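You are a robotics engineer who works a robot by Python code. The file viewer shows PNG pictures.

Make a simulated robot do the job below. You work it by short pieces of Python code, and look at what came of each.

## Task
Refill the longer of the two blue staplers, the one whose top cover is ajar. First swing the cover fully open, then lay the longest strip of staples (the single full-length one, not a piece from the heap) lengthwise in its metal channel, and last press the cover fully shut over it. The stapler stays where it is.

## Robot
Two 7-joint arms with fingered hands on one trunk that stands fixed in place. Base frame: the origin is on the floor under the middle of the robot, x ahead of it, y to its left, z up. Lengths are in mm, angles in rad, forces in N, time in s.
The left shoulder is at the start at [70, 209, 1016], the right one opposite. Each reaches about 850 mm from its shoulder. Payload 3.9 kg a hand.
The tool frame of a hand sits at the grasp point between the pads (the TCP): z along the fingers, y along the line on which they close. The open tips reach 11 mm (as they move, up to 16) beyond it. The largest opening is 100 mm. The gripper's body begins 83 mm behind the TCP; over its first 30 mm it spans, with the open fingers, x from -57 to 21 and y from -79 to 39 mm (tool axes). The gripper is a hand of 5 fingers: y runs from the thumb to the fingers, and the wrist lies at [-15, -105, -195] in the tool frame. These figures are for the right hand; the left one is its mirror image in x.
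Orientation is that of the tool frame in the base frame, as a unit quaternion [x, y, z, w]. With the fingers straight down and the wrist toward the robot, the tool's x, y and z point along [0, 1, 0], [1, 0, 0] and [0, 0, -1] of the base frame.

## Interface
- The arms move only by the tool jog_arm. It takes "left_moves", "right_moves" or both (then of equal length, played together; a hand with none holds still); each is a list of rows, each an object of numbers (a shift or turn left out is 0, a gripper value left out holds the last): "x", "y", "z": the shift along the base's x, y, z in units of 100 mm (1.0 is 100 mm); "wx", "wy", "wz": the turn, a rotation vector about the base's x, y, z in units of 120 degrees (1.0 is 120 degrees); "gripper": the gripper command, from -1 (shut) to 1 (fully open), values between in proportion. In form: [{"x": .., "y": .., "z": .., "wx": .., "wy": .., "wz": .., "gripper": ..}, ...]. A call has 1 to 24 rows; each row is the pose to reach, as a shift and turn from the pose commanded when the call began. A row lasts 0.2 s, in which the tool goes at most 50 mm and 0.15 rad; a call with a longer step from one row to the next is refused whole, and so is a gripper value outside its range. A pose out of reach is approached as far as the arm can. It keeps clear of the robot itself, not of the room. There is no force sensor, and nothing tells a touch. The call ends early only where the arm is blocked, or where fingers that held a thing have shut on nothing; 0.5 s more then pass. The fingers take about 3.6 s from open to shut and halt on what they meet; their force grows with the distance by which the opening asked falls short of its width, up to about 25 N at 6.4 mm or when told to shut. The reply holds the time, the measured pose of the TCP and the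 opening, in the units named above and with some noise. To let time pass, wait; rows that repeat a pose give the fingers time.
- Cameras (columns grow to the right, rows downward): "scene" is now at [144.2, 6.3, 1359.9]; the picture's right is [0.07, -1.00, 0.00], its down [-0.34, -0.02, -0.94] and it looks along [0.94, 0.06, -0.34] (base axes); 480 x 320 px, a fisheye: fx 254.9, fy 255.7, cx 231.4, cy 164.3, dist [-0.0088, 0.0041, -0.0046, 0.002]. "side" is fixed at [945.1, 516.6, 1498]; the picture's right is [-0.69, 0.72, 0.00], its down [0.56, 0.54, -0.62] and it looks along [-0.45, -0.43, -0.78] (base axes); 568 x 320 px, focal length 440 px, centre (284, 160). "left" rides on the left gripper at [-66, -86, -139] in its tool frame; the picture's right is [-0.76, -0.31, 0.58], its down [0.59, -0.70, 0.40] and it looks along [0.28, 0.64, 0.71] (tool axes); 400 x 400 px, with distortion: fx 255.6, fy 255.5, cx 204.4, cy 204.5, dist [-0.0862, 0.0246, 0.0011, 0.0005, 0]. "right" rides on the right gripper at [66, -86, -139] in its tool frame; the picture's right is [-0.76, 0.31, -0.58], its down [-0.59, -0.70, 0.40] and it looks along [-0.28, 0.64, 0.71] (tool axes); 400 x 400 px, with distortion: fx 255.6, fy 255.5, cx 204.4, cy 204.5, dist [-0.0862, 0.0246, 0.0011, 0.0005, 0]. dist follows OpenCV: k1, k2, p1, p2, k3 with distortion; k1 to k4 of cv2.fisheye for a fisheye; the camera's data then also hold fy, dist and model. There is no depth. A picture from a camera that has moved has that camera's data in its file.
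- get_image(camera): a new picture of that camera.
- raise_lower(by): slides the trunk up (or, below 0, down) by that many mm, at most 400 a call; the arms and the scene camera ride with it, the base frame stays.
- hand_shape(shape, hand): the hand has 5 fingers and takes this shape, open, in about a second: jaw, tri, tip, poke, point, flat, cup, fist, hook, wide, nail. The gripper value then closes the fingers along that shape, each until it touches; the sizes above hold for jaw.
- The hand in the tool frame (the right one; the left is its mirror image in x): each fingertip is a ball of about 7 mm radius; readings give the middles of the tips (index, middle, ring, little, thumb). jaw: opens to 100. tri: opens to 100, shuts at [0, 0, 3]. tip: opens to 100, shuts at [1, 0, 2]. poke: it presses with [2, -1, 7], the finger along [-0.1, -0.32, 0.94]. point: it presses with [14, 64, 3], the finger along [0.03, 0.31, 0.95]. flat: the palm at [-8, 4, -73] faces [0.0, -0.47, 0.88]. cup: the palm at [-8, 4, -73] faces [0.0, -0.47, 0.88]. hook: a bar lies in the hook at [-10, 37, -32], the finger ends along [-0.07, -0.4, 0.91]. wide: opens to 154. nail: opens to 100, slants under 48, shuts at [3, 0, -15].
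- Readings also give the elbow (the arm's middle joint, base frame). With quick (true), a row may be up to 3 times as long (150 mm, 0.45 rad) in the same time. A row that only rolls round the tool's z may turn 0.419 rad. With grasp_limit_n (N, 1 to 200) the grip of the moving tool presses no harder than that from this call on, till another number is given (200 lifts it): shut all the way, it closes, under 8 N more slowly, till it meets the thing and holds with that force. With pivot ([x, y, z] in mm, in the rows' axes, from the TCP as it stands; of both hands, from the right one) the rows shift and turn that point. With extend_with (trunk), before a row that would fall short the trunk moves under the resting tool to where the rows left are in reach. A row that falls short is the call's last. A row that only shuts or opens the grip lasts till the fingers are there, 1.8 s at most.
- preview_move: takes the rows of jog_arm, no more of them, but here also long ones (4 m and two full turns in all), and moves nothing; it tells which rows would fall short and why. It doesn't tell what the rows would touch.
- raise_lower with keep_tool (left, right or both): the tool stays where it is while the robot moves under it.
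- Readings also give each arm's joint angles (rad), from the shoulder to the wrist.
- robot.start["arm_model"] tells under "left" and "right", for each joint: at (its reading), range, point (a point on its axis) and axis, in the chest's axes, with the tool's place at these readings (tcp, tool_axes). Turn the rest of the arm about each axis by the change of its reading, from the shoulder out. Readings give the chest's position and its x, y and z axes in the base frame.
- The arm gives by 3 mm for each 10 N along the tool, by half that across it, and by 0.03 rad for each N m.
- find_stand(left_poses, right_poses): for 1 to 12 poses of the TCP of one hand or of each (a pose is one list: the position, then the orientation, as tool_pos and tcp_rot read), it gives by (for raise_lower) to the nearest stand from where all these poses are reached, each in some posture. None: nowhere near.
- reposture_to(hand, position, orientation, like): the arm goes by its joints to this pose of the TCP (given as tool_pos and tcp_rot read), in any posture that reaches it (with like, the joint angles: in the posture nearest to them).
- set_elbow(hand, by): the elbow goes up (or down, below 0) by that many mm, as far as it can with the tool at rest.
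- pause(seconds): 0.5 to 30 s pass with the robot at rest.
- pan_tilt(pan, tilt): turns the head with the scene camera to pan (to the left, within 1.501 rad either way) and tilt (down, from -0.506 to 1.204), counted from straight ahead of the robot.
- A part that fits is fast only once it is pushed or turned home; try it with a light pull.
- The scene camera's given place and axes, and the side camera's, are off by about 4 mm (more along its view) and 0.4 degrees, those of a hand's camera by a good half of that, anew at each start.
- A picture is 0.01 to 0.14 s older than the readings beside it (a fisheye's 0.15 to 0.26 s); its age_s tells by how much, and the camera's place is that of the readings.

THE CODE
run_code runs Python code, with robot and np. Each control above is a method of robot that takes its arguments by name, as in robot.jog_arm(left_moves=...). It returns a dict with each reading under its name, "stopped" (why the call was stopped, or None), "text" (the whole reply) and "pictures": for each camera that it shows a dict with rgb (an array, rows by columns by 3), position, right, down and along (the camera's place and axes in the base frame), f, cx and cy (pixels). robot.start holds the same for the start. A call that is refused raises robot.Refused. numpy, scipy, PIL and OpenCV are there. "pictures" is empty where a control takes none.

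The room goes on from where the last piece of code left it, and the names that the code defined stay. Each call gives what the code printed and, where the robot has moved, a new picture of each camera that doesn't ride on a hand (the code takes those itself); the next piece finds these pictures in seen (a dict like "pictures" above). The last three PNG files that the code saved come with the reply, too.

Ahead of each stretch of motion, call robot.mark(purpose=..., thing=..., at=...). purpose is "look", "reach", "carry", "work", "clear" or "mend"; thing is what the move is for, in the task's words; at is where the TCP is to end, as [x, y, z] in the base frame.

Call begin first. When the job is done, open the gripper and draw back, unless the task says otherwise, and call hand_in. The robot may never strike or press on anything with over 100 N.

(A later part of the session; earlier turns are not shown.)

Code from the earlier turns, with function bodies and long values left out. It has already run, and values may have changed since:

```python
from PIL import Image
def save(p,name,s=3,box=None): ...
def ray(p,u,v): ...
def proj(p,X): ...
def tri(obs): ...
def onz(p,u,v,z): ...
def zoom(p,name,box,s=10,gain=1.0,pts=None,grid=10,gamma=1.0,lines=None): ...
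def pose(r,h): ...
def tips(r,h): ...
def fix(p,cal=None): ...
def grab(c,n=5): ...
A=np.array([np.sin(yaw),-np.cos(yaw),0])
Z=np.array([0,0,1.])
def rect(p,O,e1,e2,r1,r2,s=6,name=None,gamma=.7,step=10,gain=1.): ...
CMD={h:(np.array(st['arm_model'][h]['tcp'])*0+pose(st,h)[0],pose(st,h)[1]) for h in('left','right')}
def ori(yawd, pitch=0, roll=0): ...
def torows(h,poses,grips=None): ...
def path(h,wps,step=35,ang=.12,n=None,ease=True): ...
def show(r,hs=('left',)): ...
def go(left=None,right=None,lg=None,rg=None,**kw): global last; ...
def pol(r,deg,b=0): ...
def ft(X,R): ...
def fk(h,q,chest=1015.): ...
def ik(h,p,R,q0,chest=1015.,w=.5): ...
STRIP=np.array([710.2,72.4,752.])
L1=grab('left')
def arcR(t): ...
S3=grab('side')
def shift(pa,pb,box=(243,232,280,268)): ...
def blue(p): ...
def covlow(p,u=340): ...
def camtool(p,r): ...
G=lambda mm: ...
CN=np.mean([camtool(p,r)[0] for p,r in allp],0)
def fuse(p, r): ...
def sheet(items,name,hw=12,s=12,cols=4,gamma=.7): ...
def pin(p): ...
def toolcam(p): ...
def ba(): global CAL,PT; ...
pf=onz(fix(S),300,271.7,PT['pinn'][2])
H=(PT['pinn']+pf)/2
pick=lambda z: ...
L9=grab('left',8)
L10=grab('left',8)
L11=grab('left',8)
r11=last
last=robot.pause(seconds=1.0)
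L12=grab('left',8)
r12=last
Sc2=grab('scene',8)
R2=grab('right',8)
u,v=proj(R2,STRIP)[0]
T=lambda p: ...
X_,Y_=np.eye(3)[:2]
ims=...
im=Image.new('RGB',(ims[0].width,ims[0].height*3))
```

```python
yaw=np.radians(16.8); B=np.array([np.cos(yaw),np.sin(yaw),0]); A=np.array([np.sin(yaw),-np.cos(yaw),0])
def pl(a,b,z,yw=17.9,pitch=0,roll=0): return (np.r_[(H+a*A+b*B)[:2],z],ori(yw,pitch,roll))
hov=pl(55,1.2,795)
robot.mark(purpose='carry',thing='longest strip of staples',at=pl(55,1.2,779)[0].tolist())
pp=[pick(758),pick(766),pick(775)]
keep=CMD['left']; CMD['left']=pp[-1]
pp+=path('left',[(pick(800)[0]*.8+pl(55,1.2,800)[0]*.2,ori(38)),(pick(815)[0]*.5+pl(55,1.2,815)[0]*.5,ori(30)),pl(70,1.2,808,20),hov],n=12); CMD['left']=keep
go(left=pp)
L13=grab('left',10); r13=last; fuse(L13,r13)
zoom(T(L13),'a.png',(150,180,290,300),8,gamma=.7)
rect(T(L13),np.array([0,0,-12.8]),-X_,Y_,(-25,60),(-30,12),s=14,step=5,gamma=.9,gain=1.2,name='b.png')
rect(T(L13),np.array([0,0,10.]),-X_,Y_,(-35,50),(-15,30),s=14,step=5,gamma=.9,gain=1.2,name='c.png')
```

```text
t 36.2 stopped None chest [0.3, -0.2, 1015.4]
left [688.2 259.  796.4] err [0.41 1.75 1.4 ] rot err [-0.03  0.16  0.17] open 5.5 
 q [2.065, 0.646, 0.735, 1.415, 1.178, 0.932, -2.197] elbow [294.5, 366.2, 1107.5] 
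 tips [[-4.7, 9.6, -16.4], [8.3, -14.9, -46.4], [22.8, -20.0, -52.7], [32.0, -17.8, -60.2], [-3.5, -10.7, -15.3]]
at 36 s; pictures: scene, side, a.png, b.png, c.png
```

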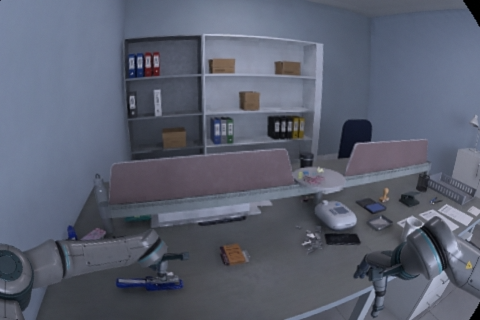

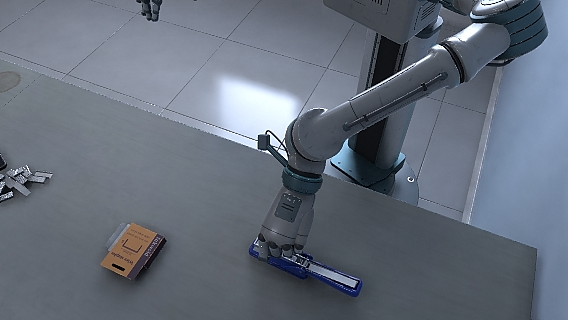

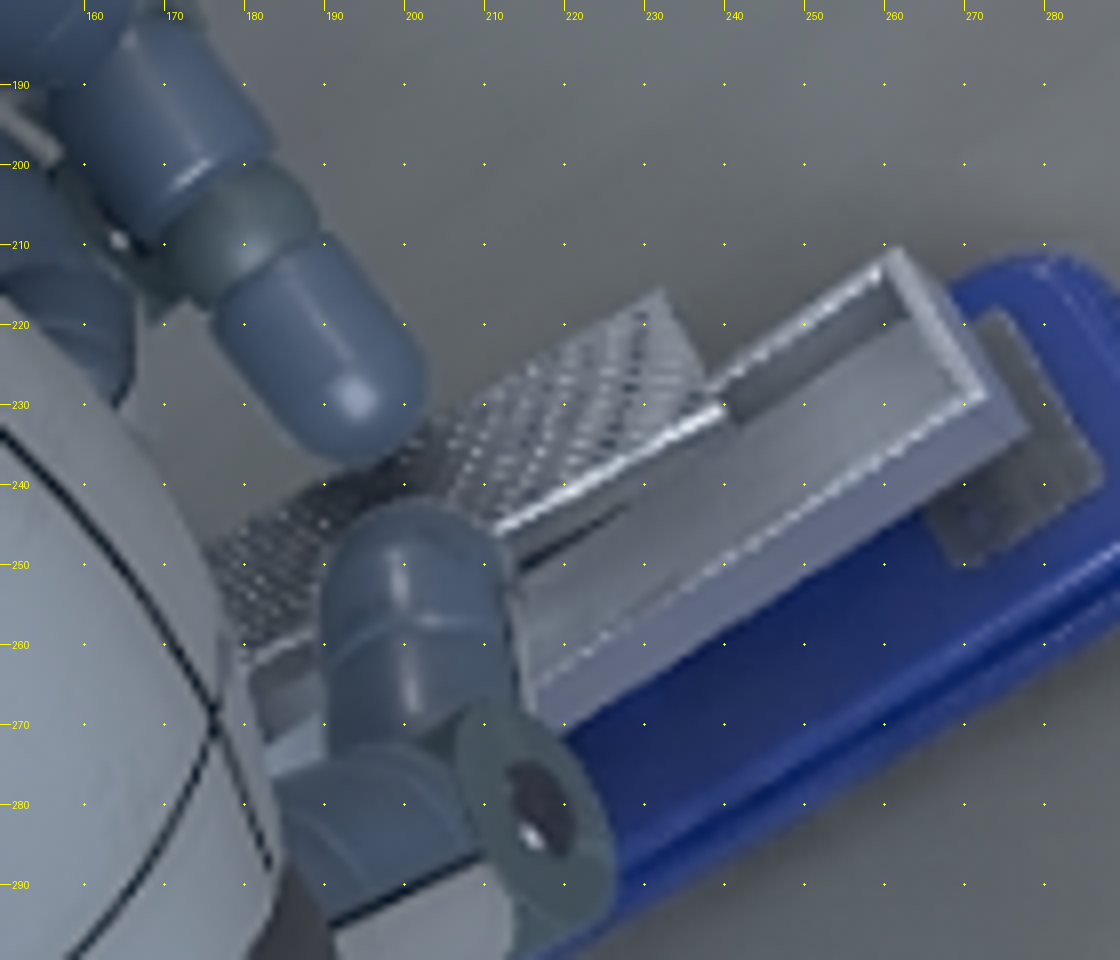

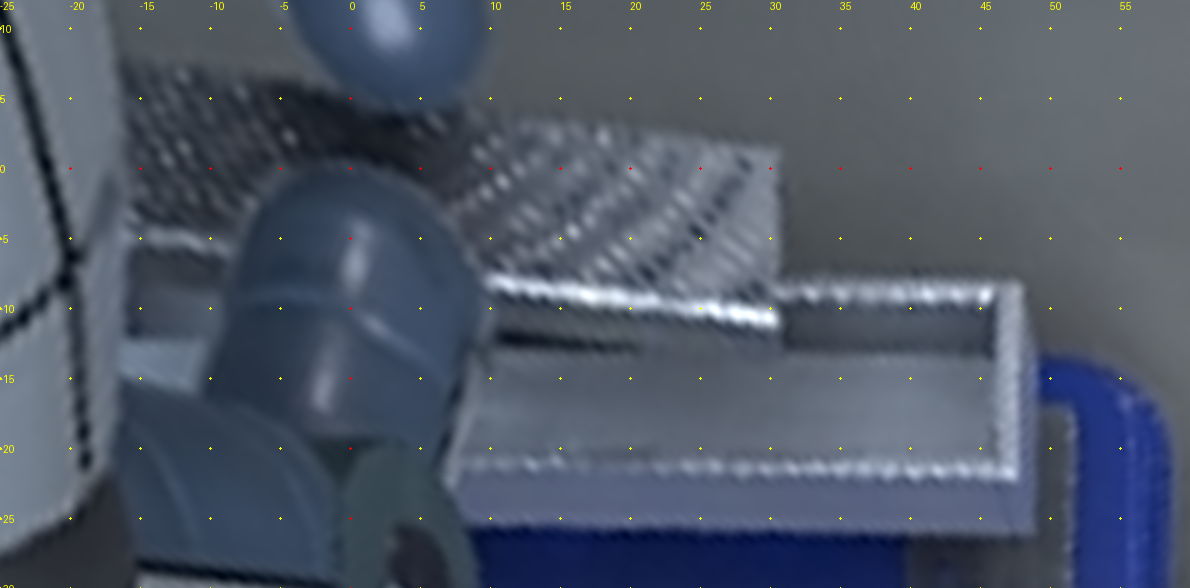

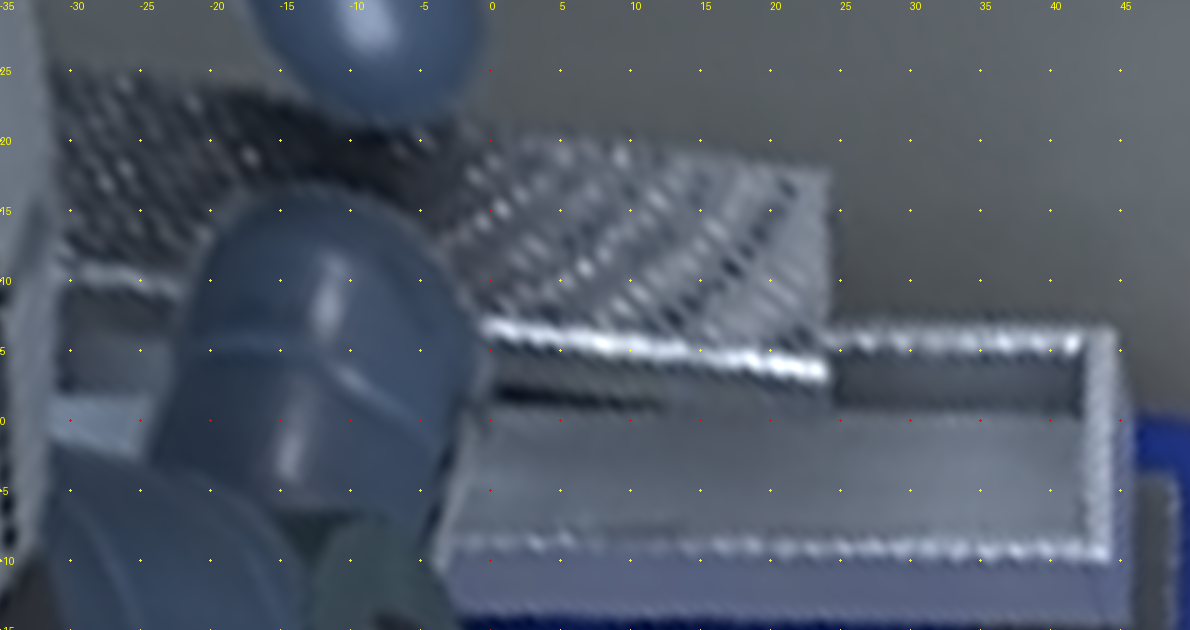

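```python
def look(z):
    global Lc
    Lc=grab('left',10); fuse(Lc,last); HIST.append((Lc,last))
    print('fused tcp z',Lc['position'][2]+CN[2])
    zoom(T(Lc),'a.png',(160,190,280,290),9,gamma=.75,gain=1.15)
    rect(T(Lc),np.array([0,0,z-785.]),-X_,Y_,(-30,50),(-18,18),s=15,step=5,gamma=.8,gain=1.2,name='c.png')
HIST=[]
go(left=[pl(55,1.3,z) for z in(791,787,784.5)]); look(784.5)
```

```text
t 37.0 stopped None chest [0.2, -0.2, 1015.4]
left [688.  257.9 784.4] err [ 0.11  0.62 -0.1 ] rot err [-0.03  0.16  0.33] open 5.5 
 q [2.044, 0.642, 0.731, 1.41, 1.164, 0.916, -2.175] elbow [296.9, 366.5, 1106.6] 
 tips [[-4.7, 9.6, -16.4], [8.3, -14.9, -46.4], [22.8, -20.0, -52.7], [32.0, -17.8, -60.2], [-3.5, -10.7, -15.3]]
fused tcp z 784.8399727804128
at 37 s; pictures: scene, side, a.png, c.png
```

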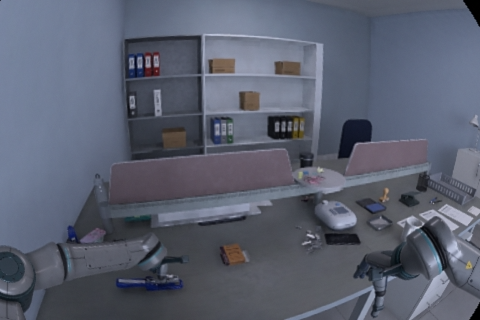

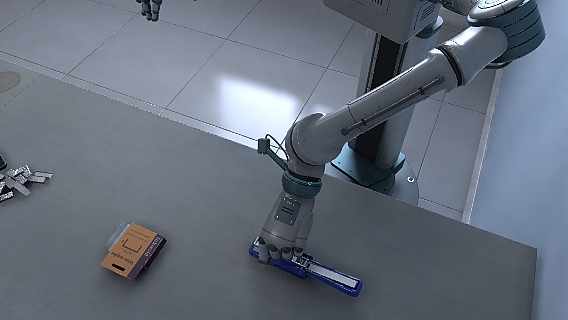

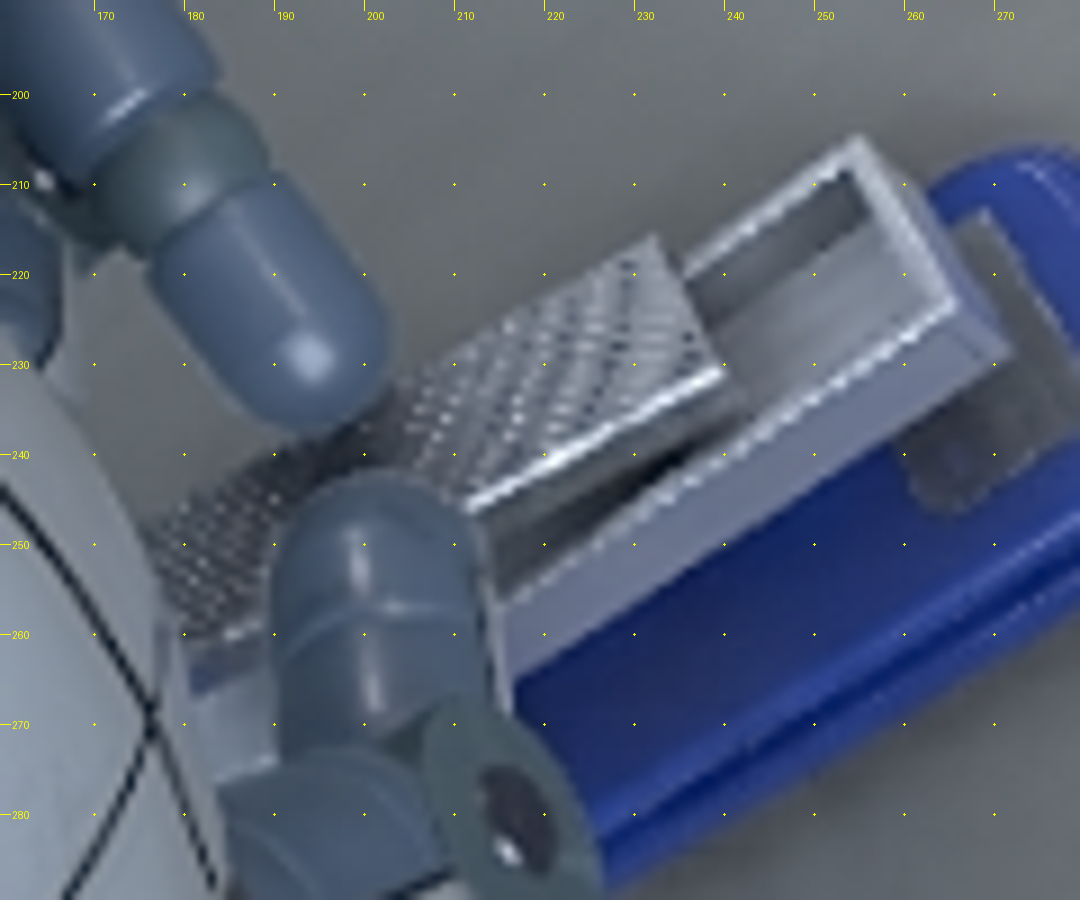

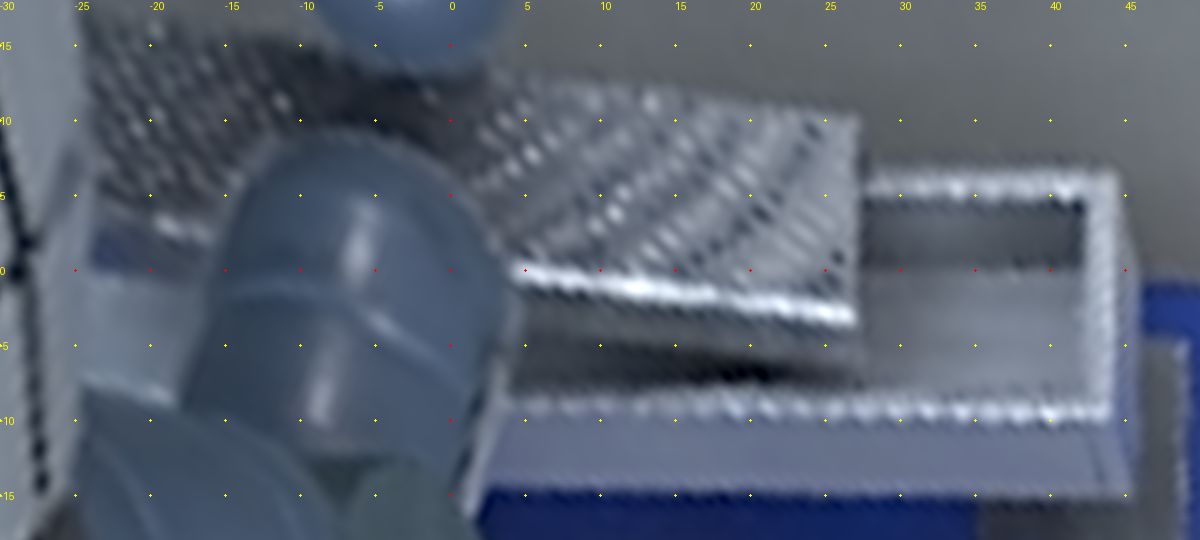

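```python
go(left=[pl(55,1.0,z,17.7) for z in(783,781.8,780.7)]); look(780.7)
```

```text
t 38.0 stopped None chest [0.2, -0.2, 1015.4]
left [686.3 257.4 781.8] err [-1.3   0.21  1.1 ] rot err [-0.02  0.16 -0.04] open 5.5 
 q [2.039, 0.644, 0.731, 1.414, 1.161, 0.906, -2.171] elbow [298.0, 366.3, 1107.0] 
 tips [[-4.7, 9.6, -16.4], [8.3, -14.9, -46.4], [22.8, -20.0, -52.7], [32.0, -17.8, -60.2], [-3.5, -10.7, -15.3]]
fused tcp z 781.5405366005435
at 38 s; pictures: scene, side, a.png, c.png
```

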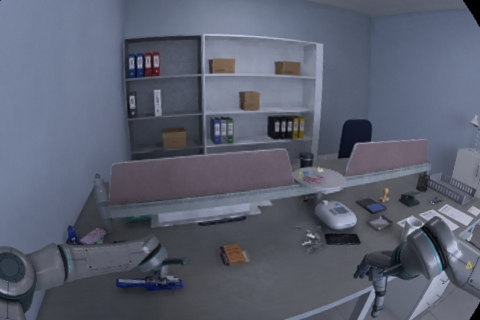

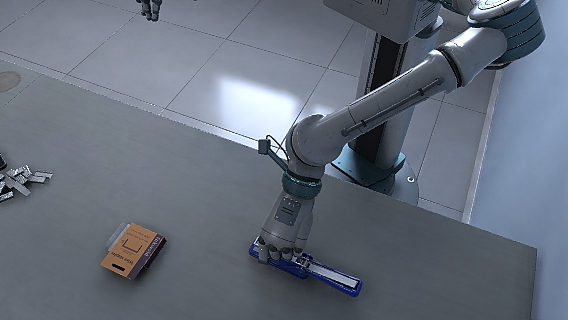

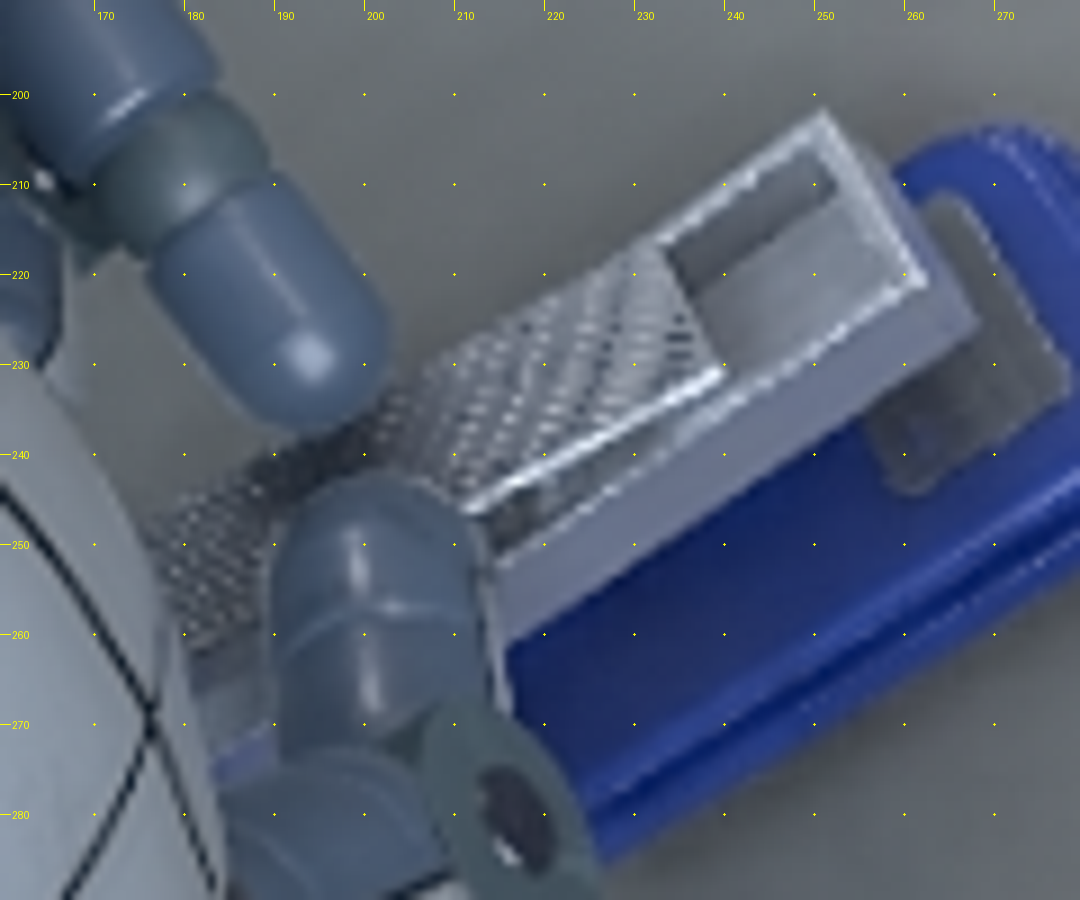

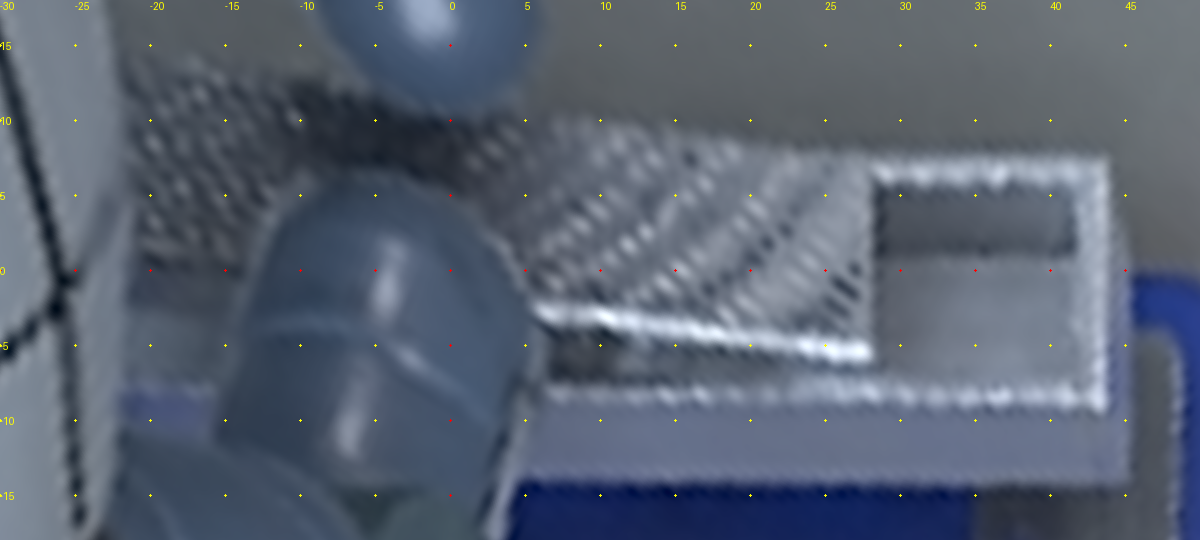

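```python
go(left=[pl(55,1.1,z,17.7) for z in(779.4,778.1,776.8)]); look(776.8)
```

```text
t 38.8 stopped None chest [0.1, -0.3, 1015.4]
left [687.7 258.2 778.1] err [0.   0.98 1.3 ] rot err [-0.02  0.16 -0.04] open 5.5 
 q [2.032, 0.642, 0.73, 1.41, 1.157, 0.901, -2.168] elbow [298.8, 364.2, 1105.6] 
 tips [[-4.7, 9.6, -16.4], [8.3, -14.9, -46.4], [22.8, -20.0, -52.7], [32.0, -17.8, -60.2], [-3.5, -10.7, -15.3]]
fused tcp z 778.2905366005435
at 39 s; pictures: scene, side, a.png, c.png
```

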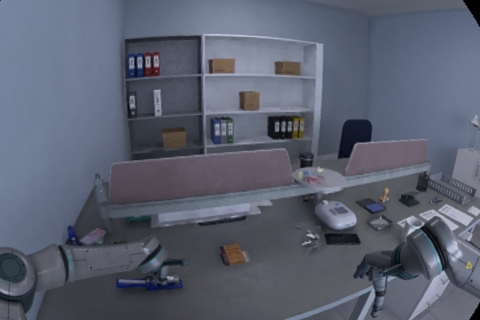

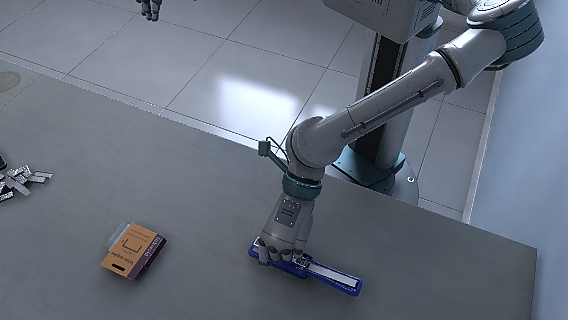

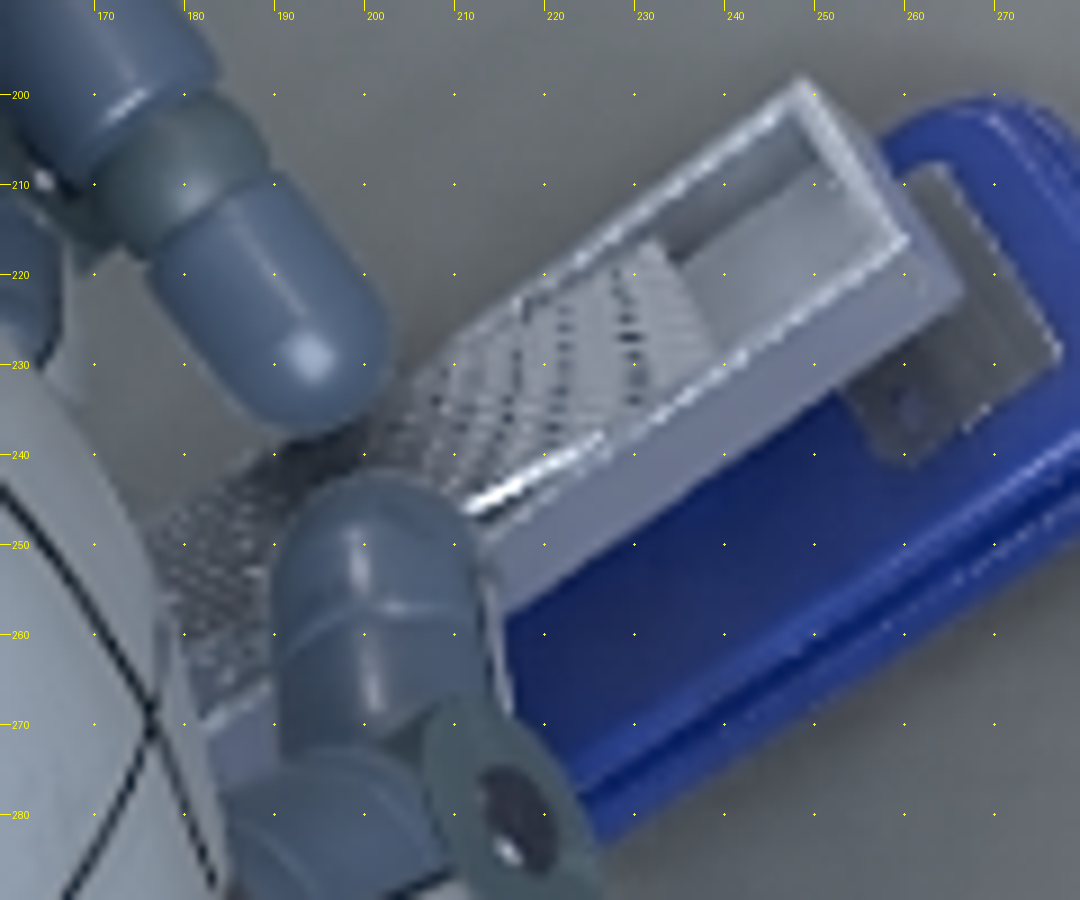

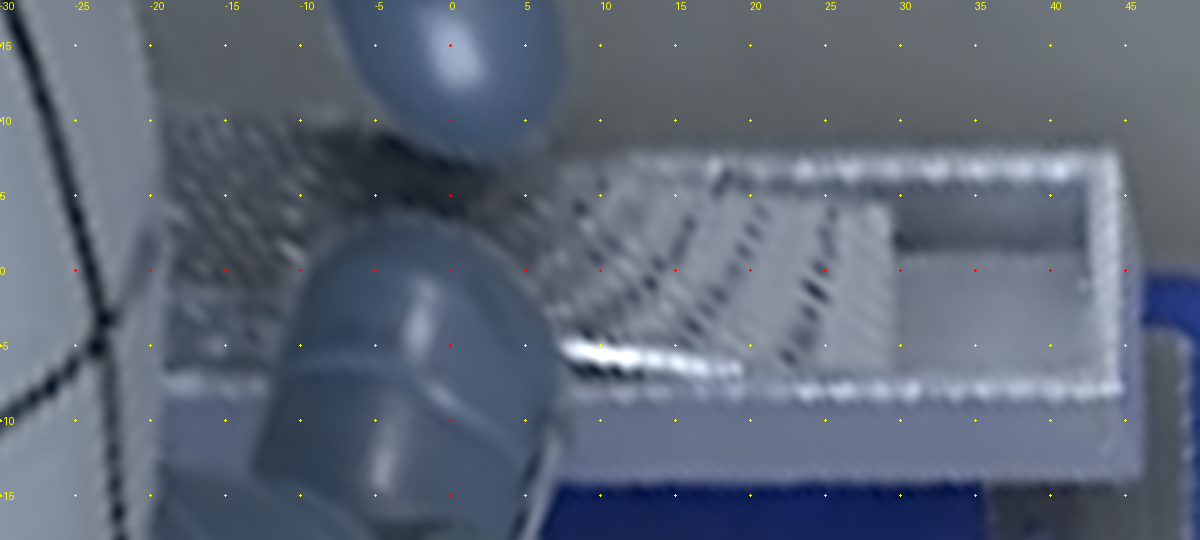

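```python
robot.mark(purpose='clear',thing='longest strip of staples',at=CMD['left'][0].tolist())
go(left=[CMD['left']],lg=G(24)); look(776.8)
```

```text
t 40.1 stopped None chest [0.2, -0.2, 1015.4]
left [687.8 258.4 778.1] err [0.1  1.18 1.3 ] rot err [-0.02  0.16 -0.04] open 24.1 
 q [2.032, 0.642, 0.731, 1.41, 1.157, 0.899, -2.168] elbow [295.5, 366.4, 1105.7] 
 tips [[-2.9, 19.4, -13.4], [10.0, -11.6, -32.9], [23.6, -17.0, -41.9], [31.4, -16.2, -51.9], [-3.0, -19.4, -15.0]]
fused tcp z 778.2905366005435
at 40 s; pictures: scene, side, a.png, c.png
```

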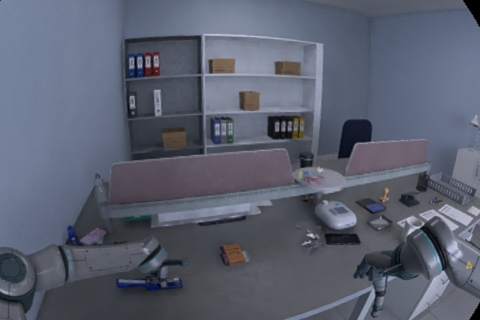

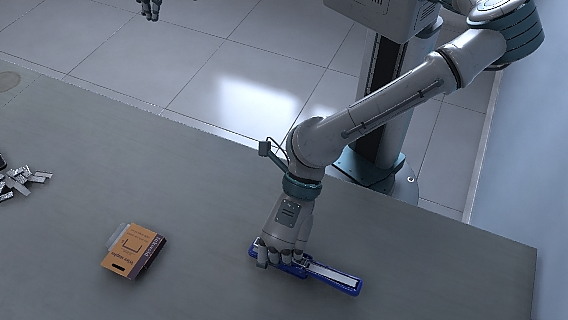

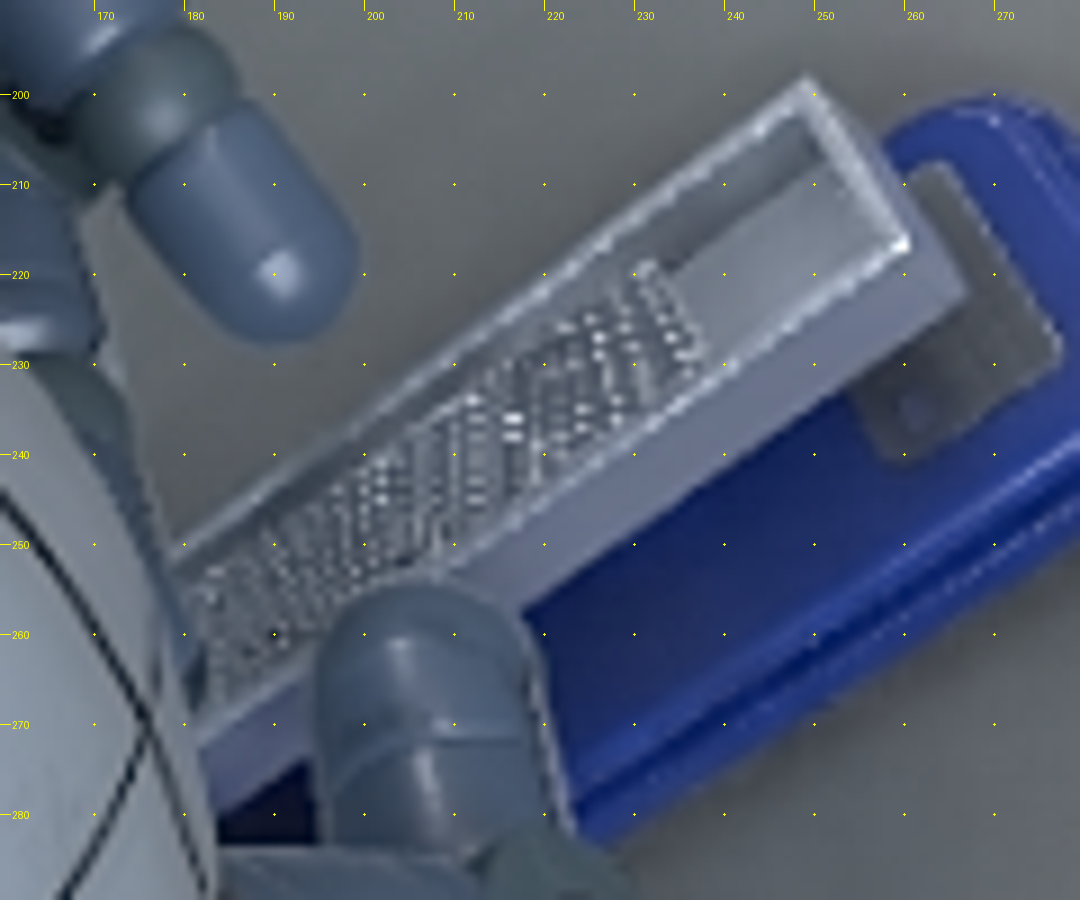

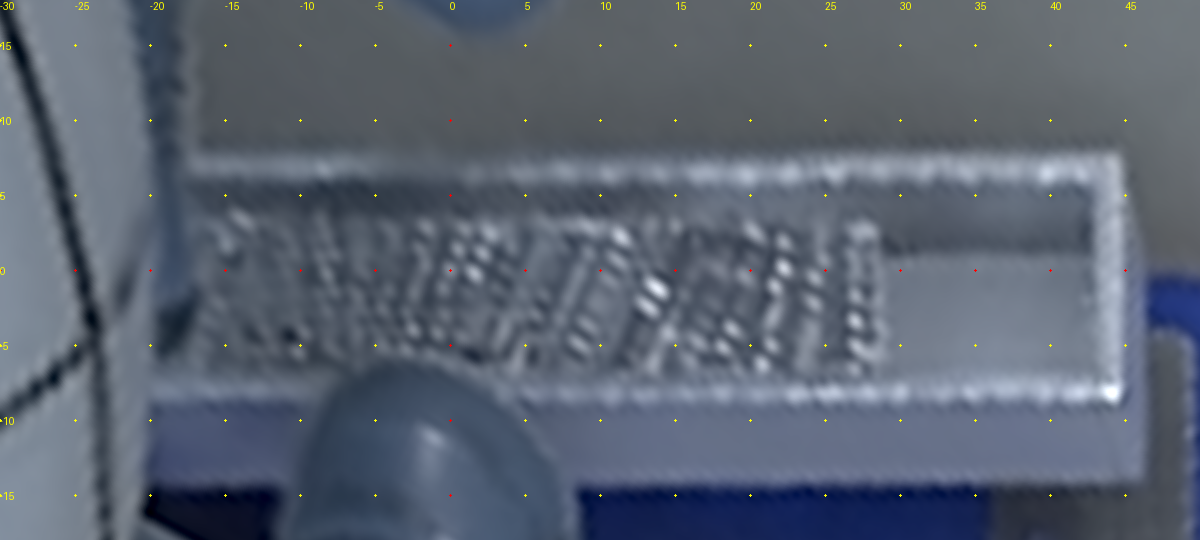

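```python
hc=pl(-98,0,822,16.8,0,-15)
robot.mark(purpose='reach',thing='top cover of the longer blue stapler',at=pl(-95,0,777)[0].tolist())
pp=[pl(55,1.1,z,17.7) for z in (783,794)]
keep=CMD['left']; CMD['left']=pp[-1]
pp+=path('left',[pl(30,1,818,17.5,0,-3),hc],n=7); CMD['left']=keep
chk=[pl(-95,0,777,16.8,0,-15)]+[(pol(95,t),ori(16.8,0,np.interp(t,[20,180],[15,-15]))) for t in (150,120,90,60,20)]+[pl(90,0,785,16.8)]
pv=robot.preview_move(left_moves=torows('left',pp+chk));print(pv['text'])
if pv['text'].startswith('every'):
    go(left=pp,lg=G(50))
    last=robot.hand_shape(shape='tip',hand='left'); show(last)
    L14=grab('left',8); r14=last; fuse(L14,r14); S14=grab('side',8)
    print(shift(S3,S14,(243,245,290,275)))
    zoom(fix(L14),'a.png',(120,100,400,380),4,gamma=.7,grid=20,pts=[pol(95,182,-15),pol(95,182,15),PT['pinn']])
    zoom(fix(S14),'b.png',(235,200,375,320),7,gamma=.7,pts=[PT['cfn'],PT['cff'],pf])
    rect(fix(L1),H-15*B,A*np.cos(np.pi/4)+Z*np.sin(np.pi/4),-A*np.sin(np.pi/4)+Z*np.cos(np.pi/4),(-20,130),(-25,35),s=8,name='c.png',gamma=.6)
```

```text
every row is in reach
left fingertips at the last pose, as now bent (base frame): [[717.0, 227.0, 799.0], [683.0, 229.0, 818.0], [674.0, 241.0, 827.0], [671.0, 249.0, 836.0], [679.0, 215.0, 800.0]]
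t 42.4 stopped None chest [0.1, -0.1, 1015.4]
left [639.9 403.1 821.6] err [-2.52 -0.27 -0.4 ] rot err [-0.03 -0.01  0.01] open 50.1 
 q [2.162, 1.164, 0.763, 1.464, 1.478, 0.777, -2.702] elbow [190.8, 465.2, 1071.5] 
 tips [[-1.1, 31.8, -12.7], [8.7, -11.4, -32.1], [23.1, -16.4, -41.3], [33.6, -15.8, -49.4], [-0.9, -33.5, -12.2]]
t 43.3 stopped None chest [0.2, -0.2, 1015.4]
left [640.2 402.6 821.6] err [-2.22 -0.77 -0.4 ] rot err [ 0.06 -0.07  0.03] open 98.2 
 q [2.164, 1.162, 0.763, 1.464, 1.475, 0.777, -2.698] elbow [190.8, 465.2, 1071.5] 
 tips [[-1.3, 54.6, 0.0], [8.7, -11.4, -32.1], [23.1, -16.4, -41.3], [33.6, -15.8, -49.4], [-1.7, -57.3, 3.3]]
(array([-0.91,  0.13], dtype=float32), 0.9449340097842409)
at 43 s; pictures: scene, side, a.png, b.png, c.png
```

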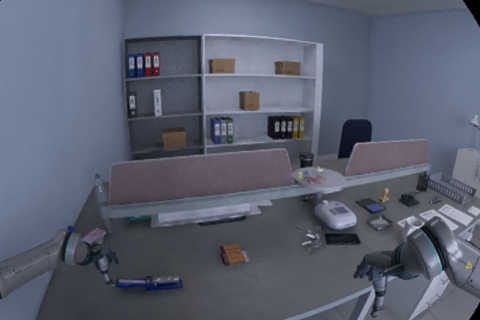

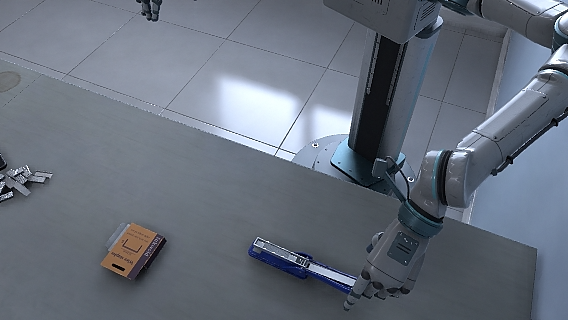

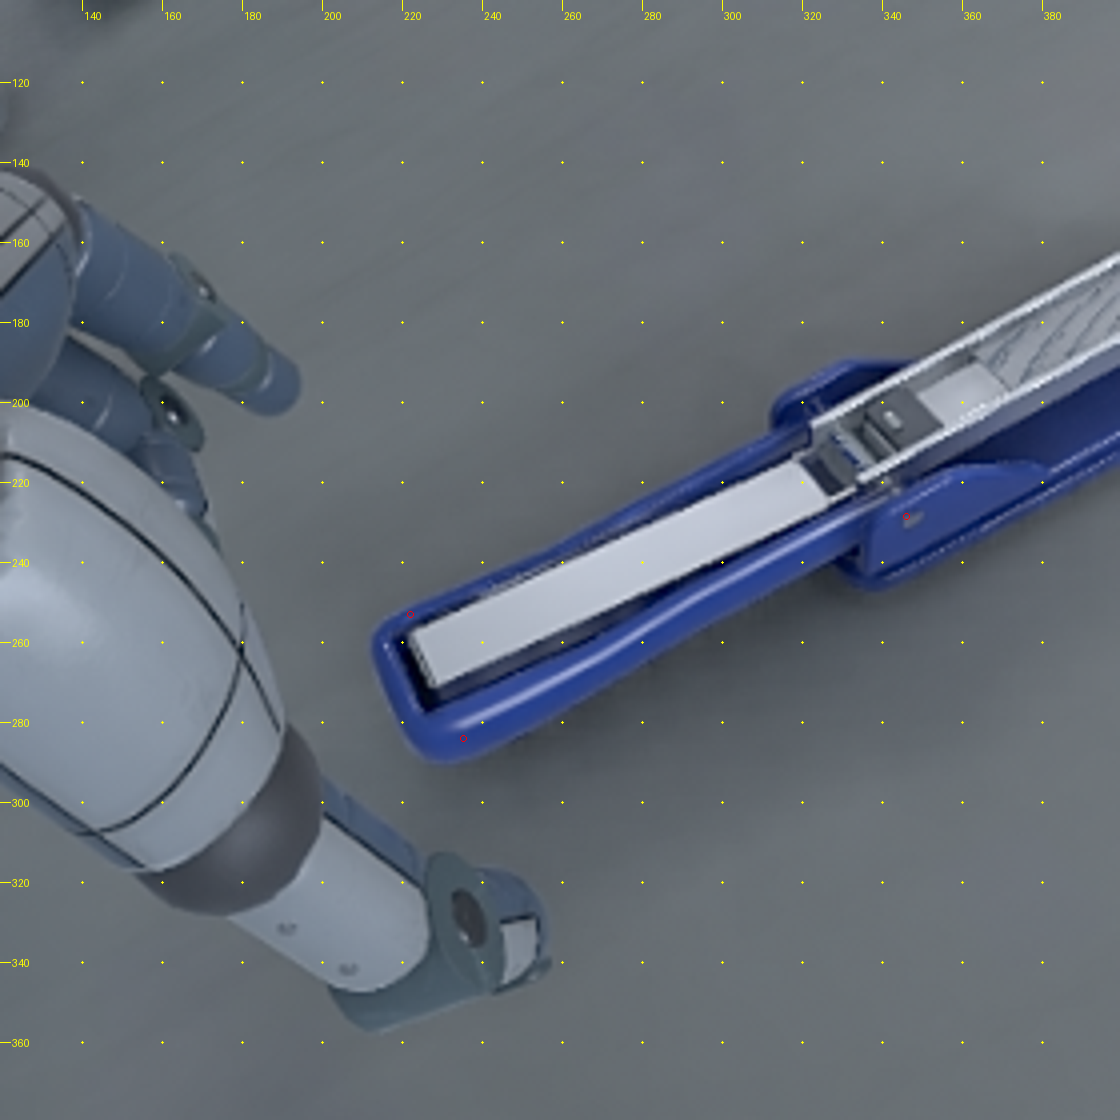

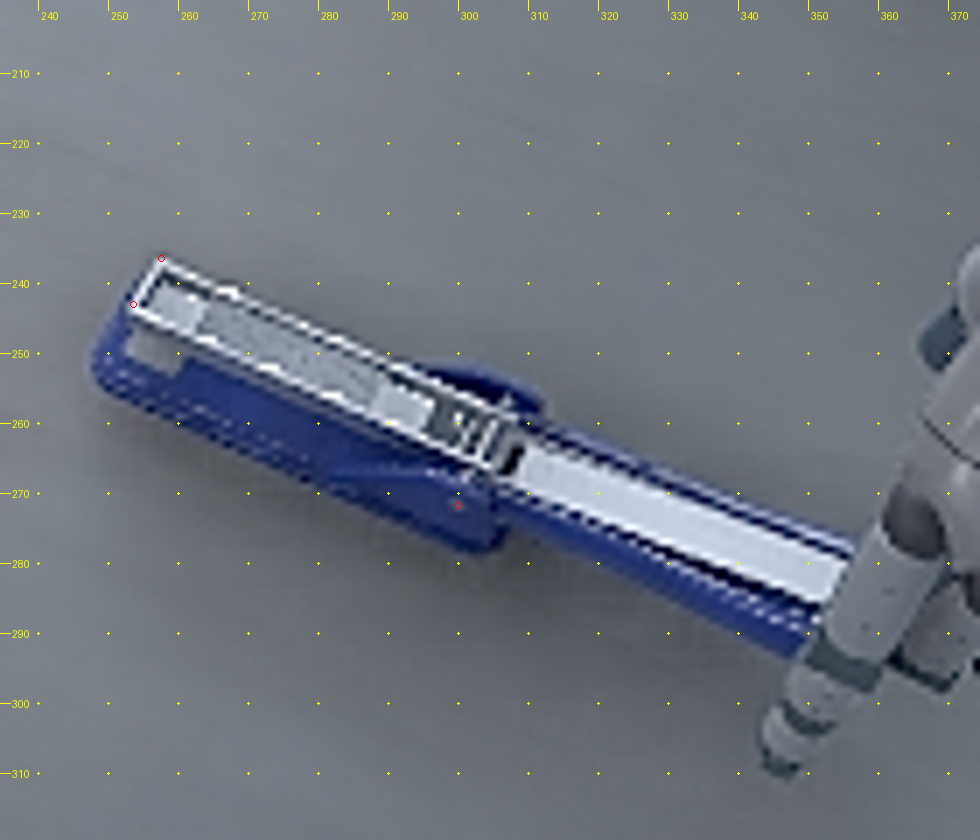

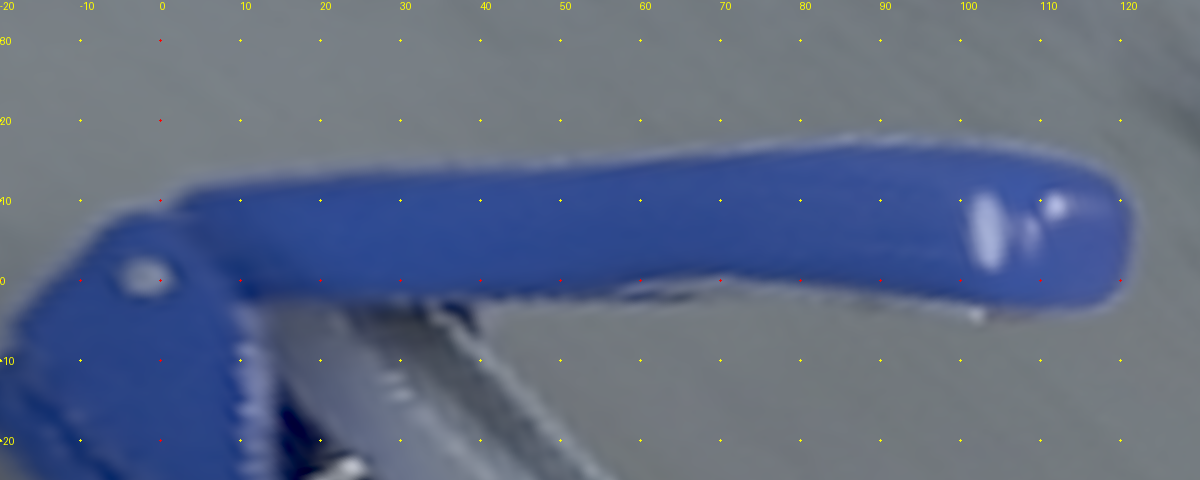

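```python
yaw=np.radians(17.2); B=np.array([np.cos(yaw),np.sin(yaw),0]); A=np.array([np.sin(yaw),-np.cos(yaw),0])
rect(fix(L14),H+9*Z,A,B,(-120,50),(-30,30),s=7,name='b.png',gamma=.7)
PIN=np.array([-1.,0,2])
def cp(t,r=92,dz=0):
    R=ori(17.2,0,np.interp(t,[20,179],[12,-15])); return (pol(r,t)+dz*Z-R@PIN,R)
go(left=[cp(179,dz=d) for d in(36,30,23,16,10,5,2,0)],lg=G(42))
L15=grab('left',8); r15=last; fuse(L15,r15)
zoom(fix(L15),'a.png',(140,160,300,320),6,gamma=.7,grid=20,pts=[pol(92,179,-15),pol(92,179,15),*tips(last,'left')[[0,4]]])
print((tips(last,'left')[[0,4]]-H)@np.array([A,B,Z]).T)
rect(fix(L15),H+9*Z,A,B,(-120,50),(-30,30),s=7,name='c.png',gamma=.7)
```

```text
t 45.2 stopped None chest [0.3, -0.2, 1015.4]
left [643.8 398.8 784.6] err [ 0.69 -0.05  2.12] rot err [-0.03 -0.09  0.2 ] open 38.7 
 q [2.08, 1.14, 0.752, 1.456, 1.463, 0.675, -2.611] elbow [199.3, 458.1, 1065.6] 
 tips [[0.3, 27.7, 3.9], [8.7, -11.4, -32.1], [23.1, -16.4, -41.3], [33.6, -15.8, -49.4], [-0.3, -29.4, 2.7]]
[[-92.6   28.36   1.59]
 [-92.13 -28.74   2.83]]
at 45 s; pictures: scene, side, b.png, a.png, c.png
```

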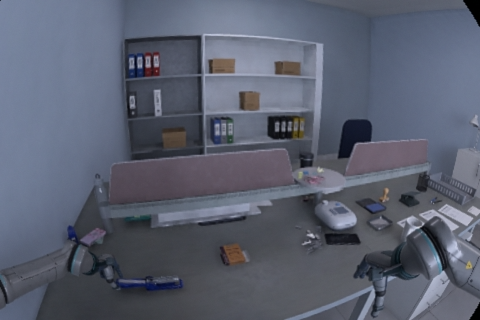

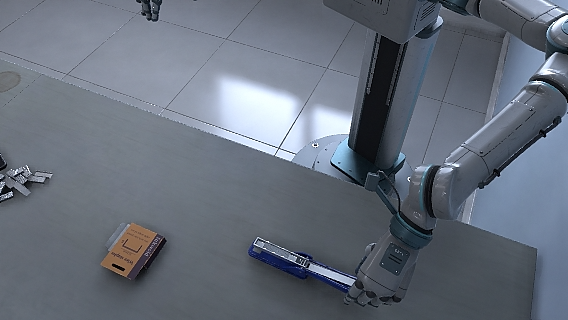

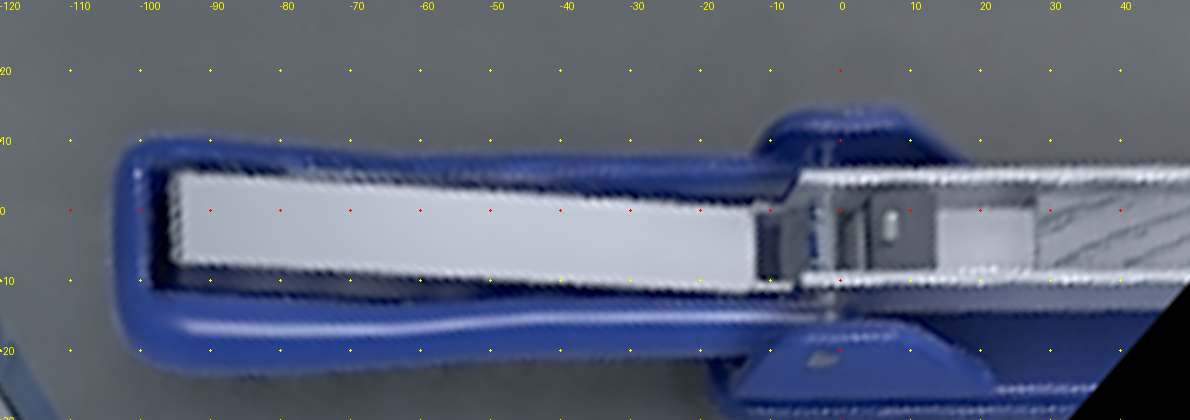

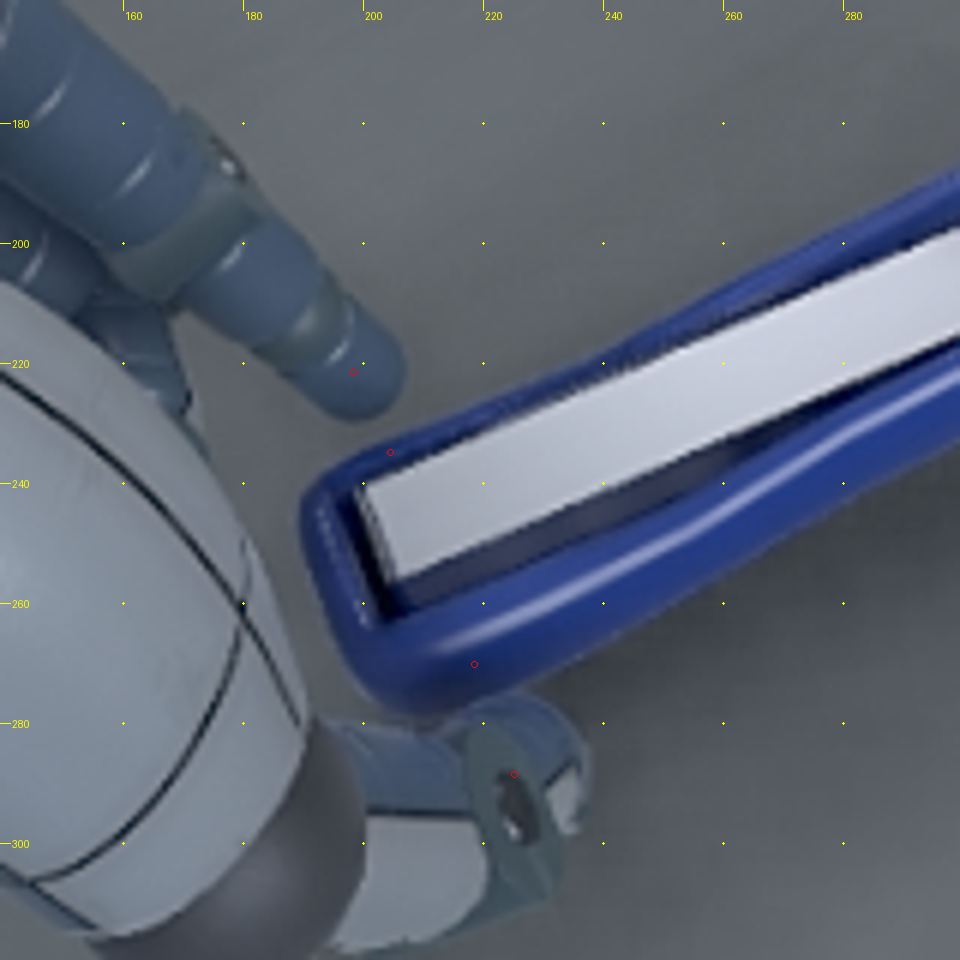

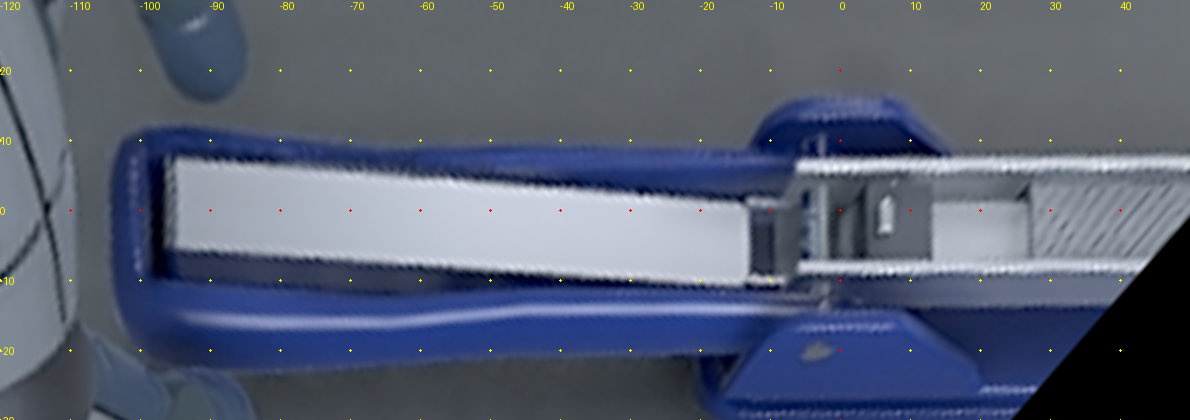

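```python
go(left=[cp(179)],lg=-1,grasp_limit_n=1.5)
S16=grab('side',4); L16=grab('left',4); print(shift(S14,S16,(243,245,290,275)))
zoom(fix(L16),'a.png',(140,160,300,320),5,gamma=.7,grid=20)
if 18<last['left_opening']<33:
    robot.mark(purpose='work',thing='top cover of the longer blue stapler: swing it back over the strip',at=cp(25)[0].tolist())
    go(left=[cp(t) for t in(176,171,165,158,151,144,137,130)])
    S17=grab('side',4); L17=grab('left',4); print(shift(S14,S17,(243,245,290,275)))
    zoom(fix(L17),'c.png',(140,160,400,380),4,gamma=.7,grid=20)
    zoom(fix(S17),'b.png',(235,200,375,320),7,gamma=.7,pts=[PT['cfn'],PT['cff'],pf])
```

```text
t 46.4 stopped None chest [0.3, -0.2, 1015.4]
left [643.9 398.7 784.7] err [ 0.79 -0.15  2.22] rot err [-0.03 -0.09  0.2 ] open 26.4 
 q [2.082, 1.14, 0.752, 1.457, 1.463, 0.675, -2.611] elbow [199.3, 458.1, 1065.6] 
 tips [[-0.4, 18.6, 4.0], [8.7, -13.0, -35.0], [22.5, -17.2, -42.8], [32.2, -16.3, -52.2], [0.1, -25.3, 3.7]]
(array([0.03, 0.18], dtype=float32), 0.9870013552144593)
t 48.4 stopped None chest [0.1, -0.3, 1015.4]
left [653.4 367.2 852.3] err [ 0.5  -0.02  0.75] rot err [-0.18 -0.17 -0.08] open 25.3 
 q [2.246, 1.011, 0.717, 1.492, 1.325, 0.909, -2.56] elbow [215.2, 441.6, 1103.4] 
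 tips [[-0.4, 18.6, 4.0], [9.4, -13.1, -36.1], [22.8, -18.0, -44.2], [31.6, -16.1, -51.7], [-0.7, -23.8, 3.0]]
(array([0.43, 0.33], dtype=float32), 0.9709876952929245)
at 48 s; pictures: scene, side, a.png, c.png, b.png
```

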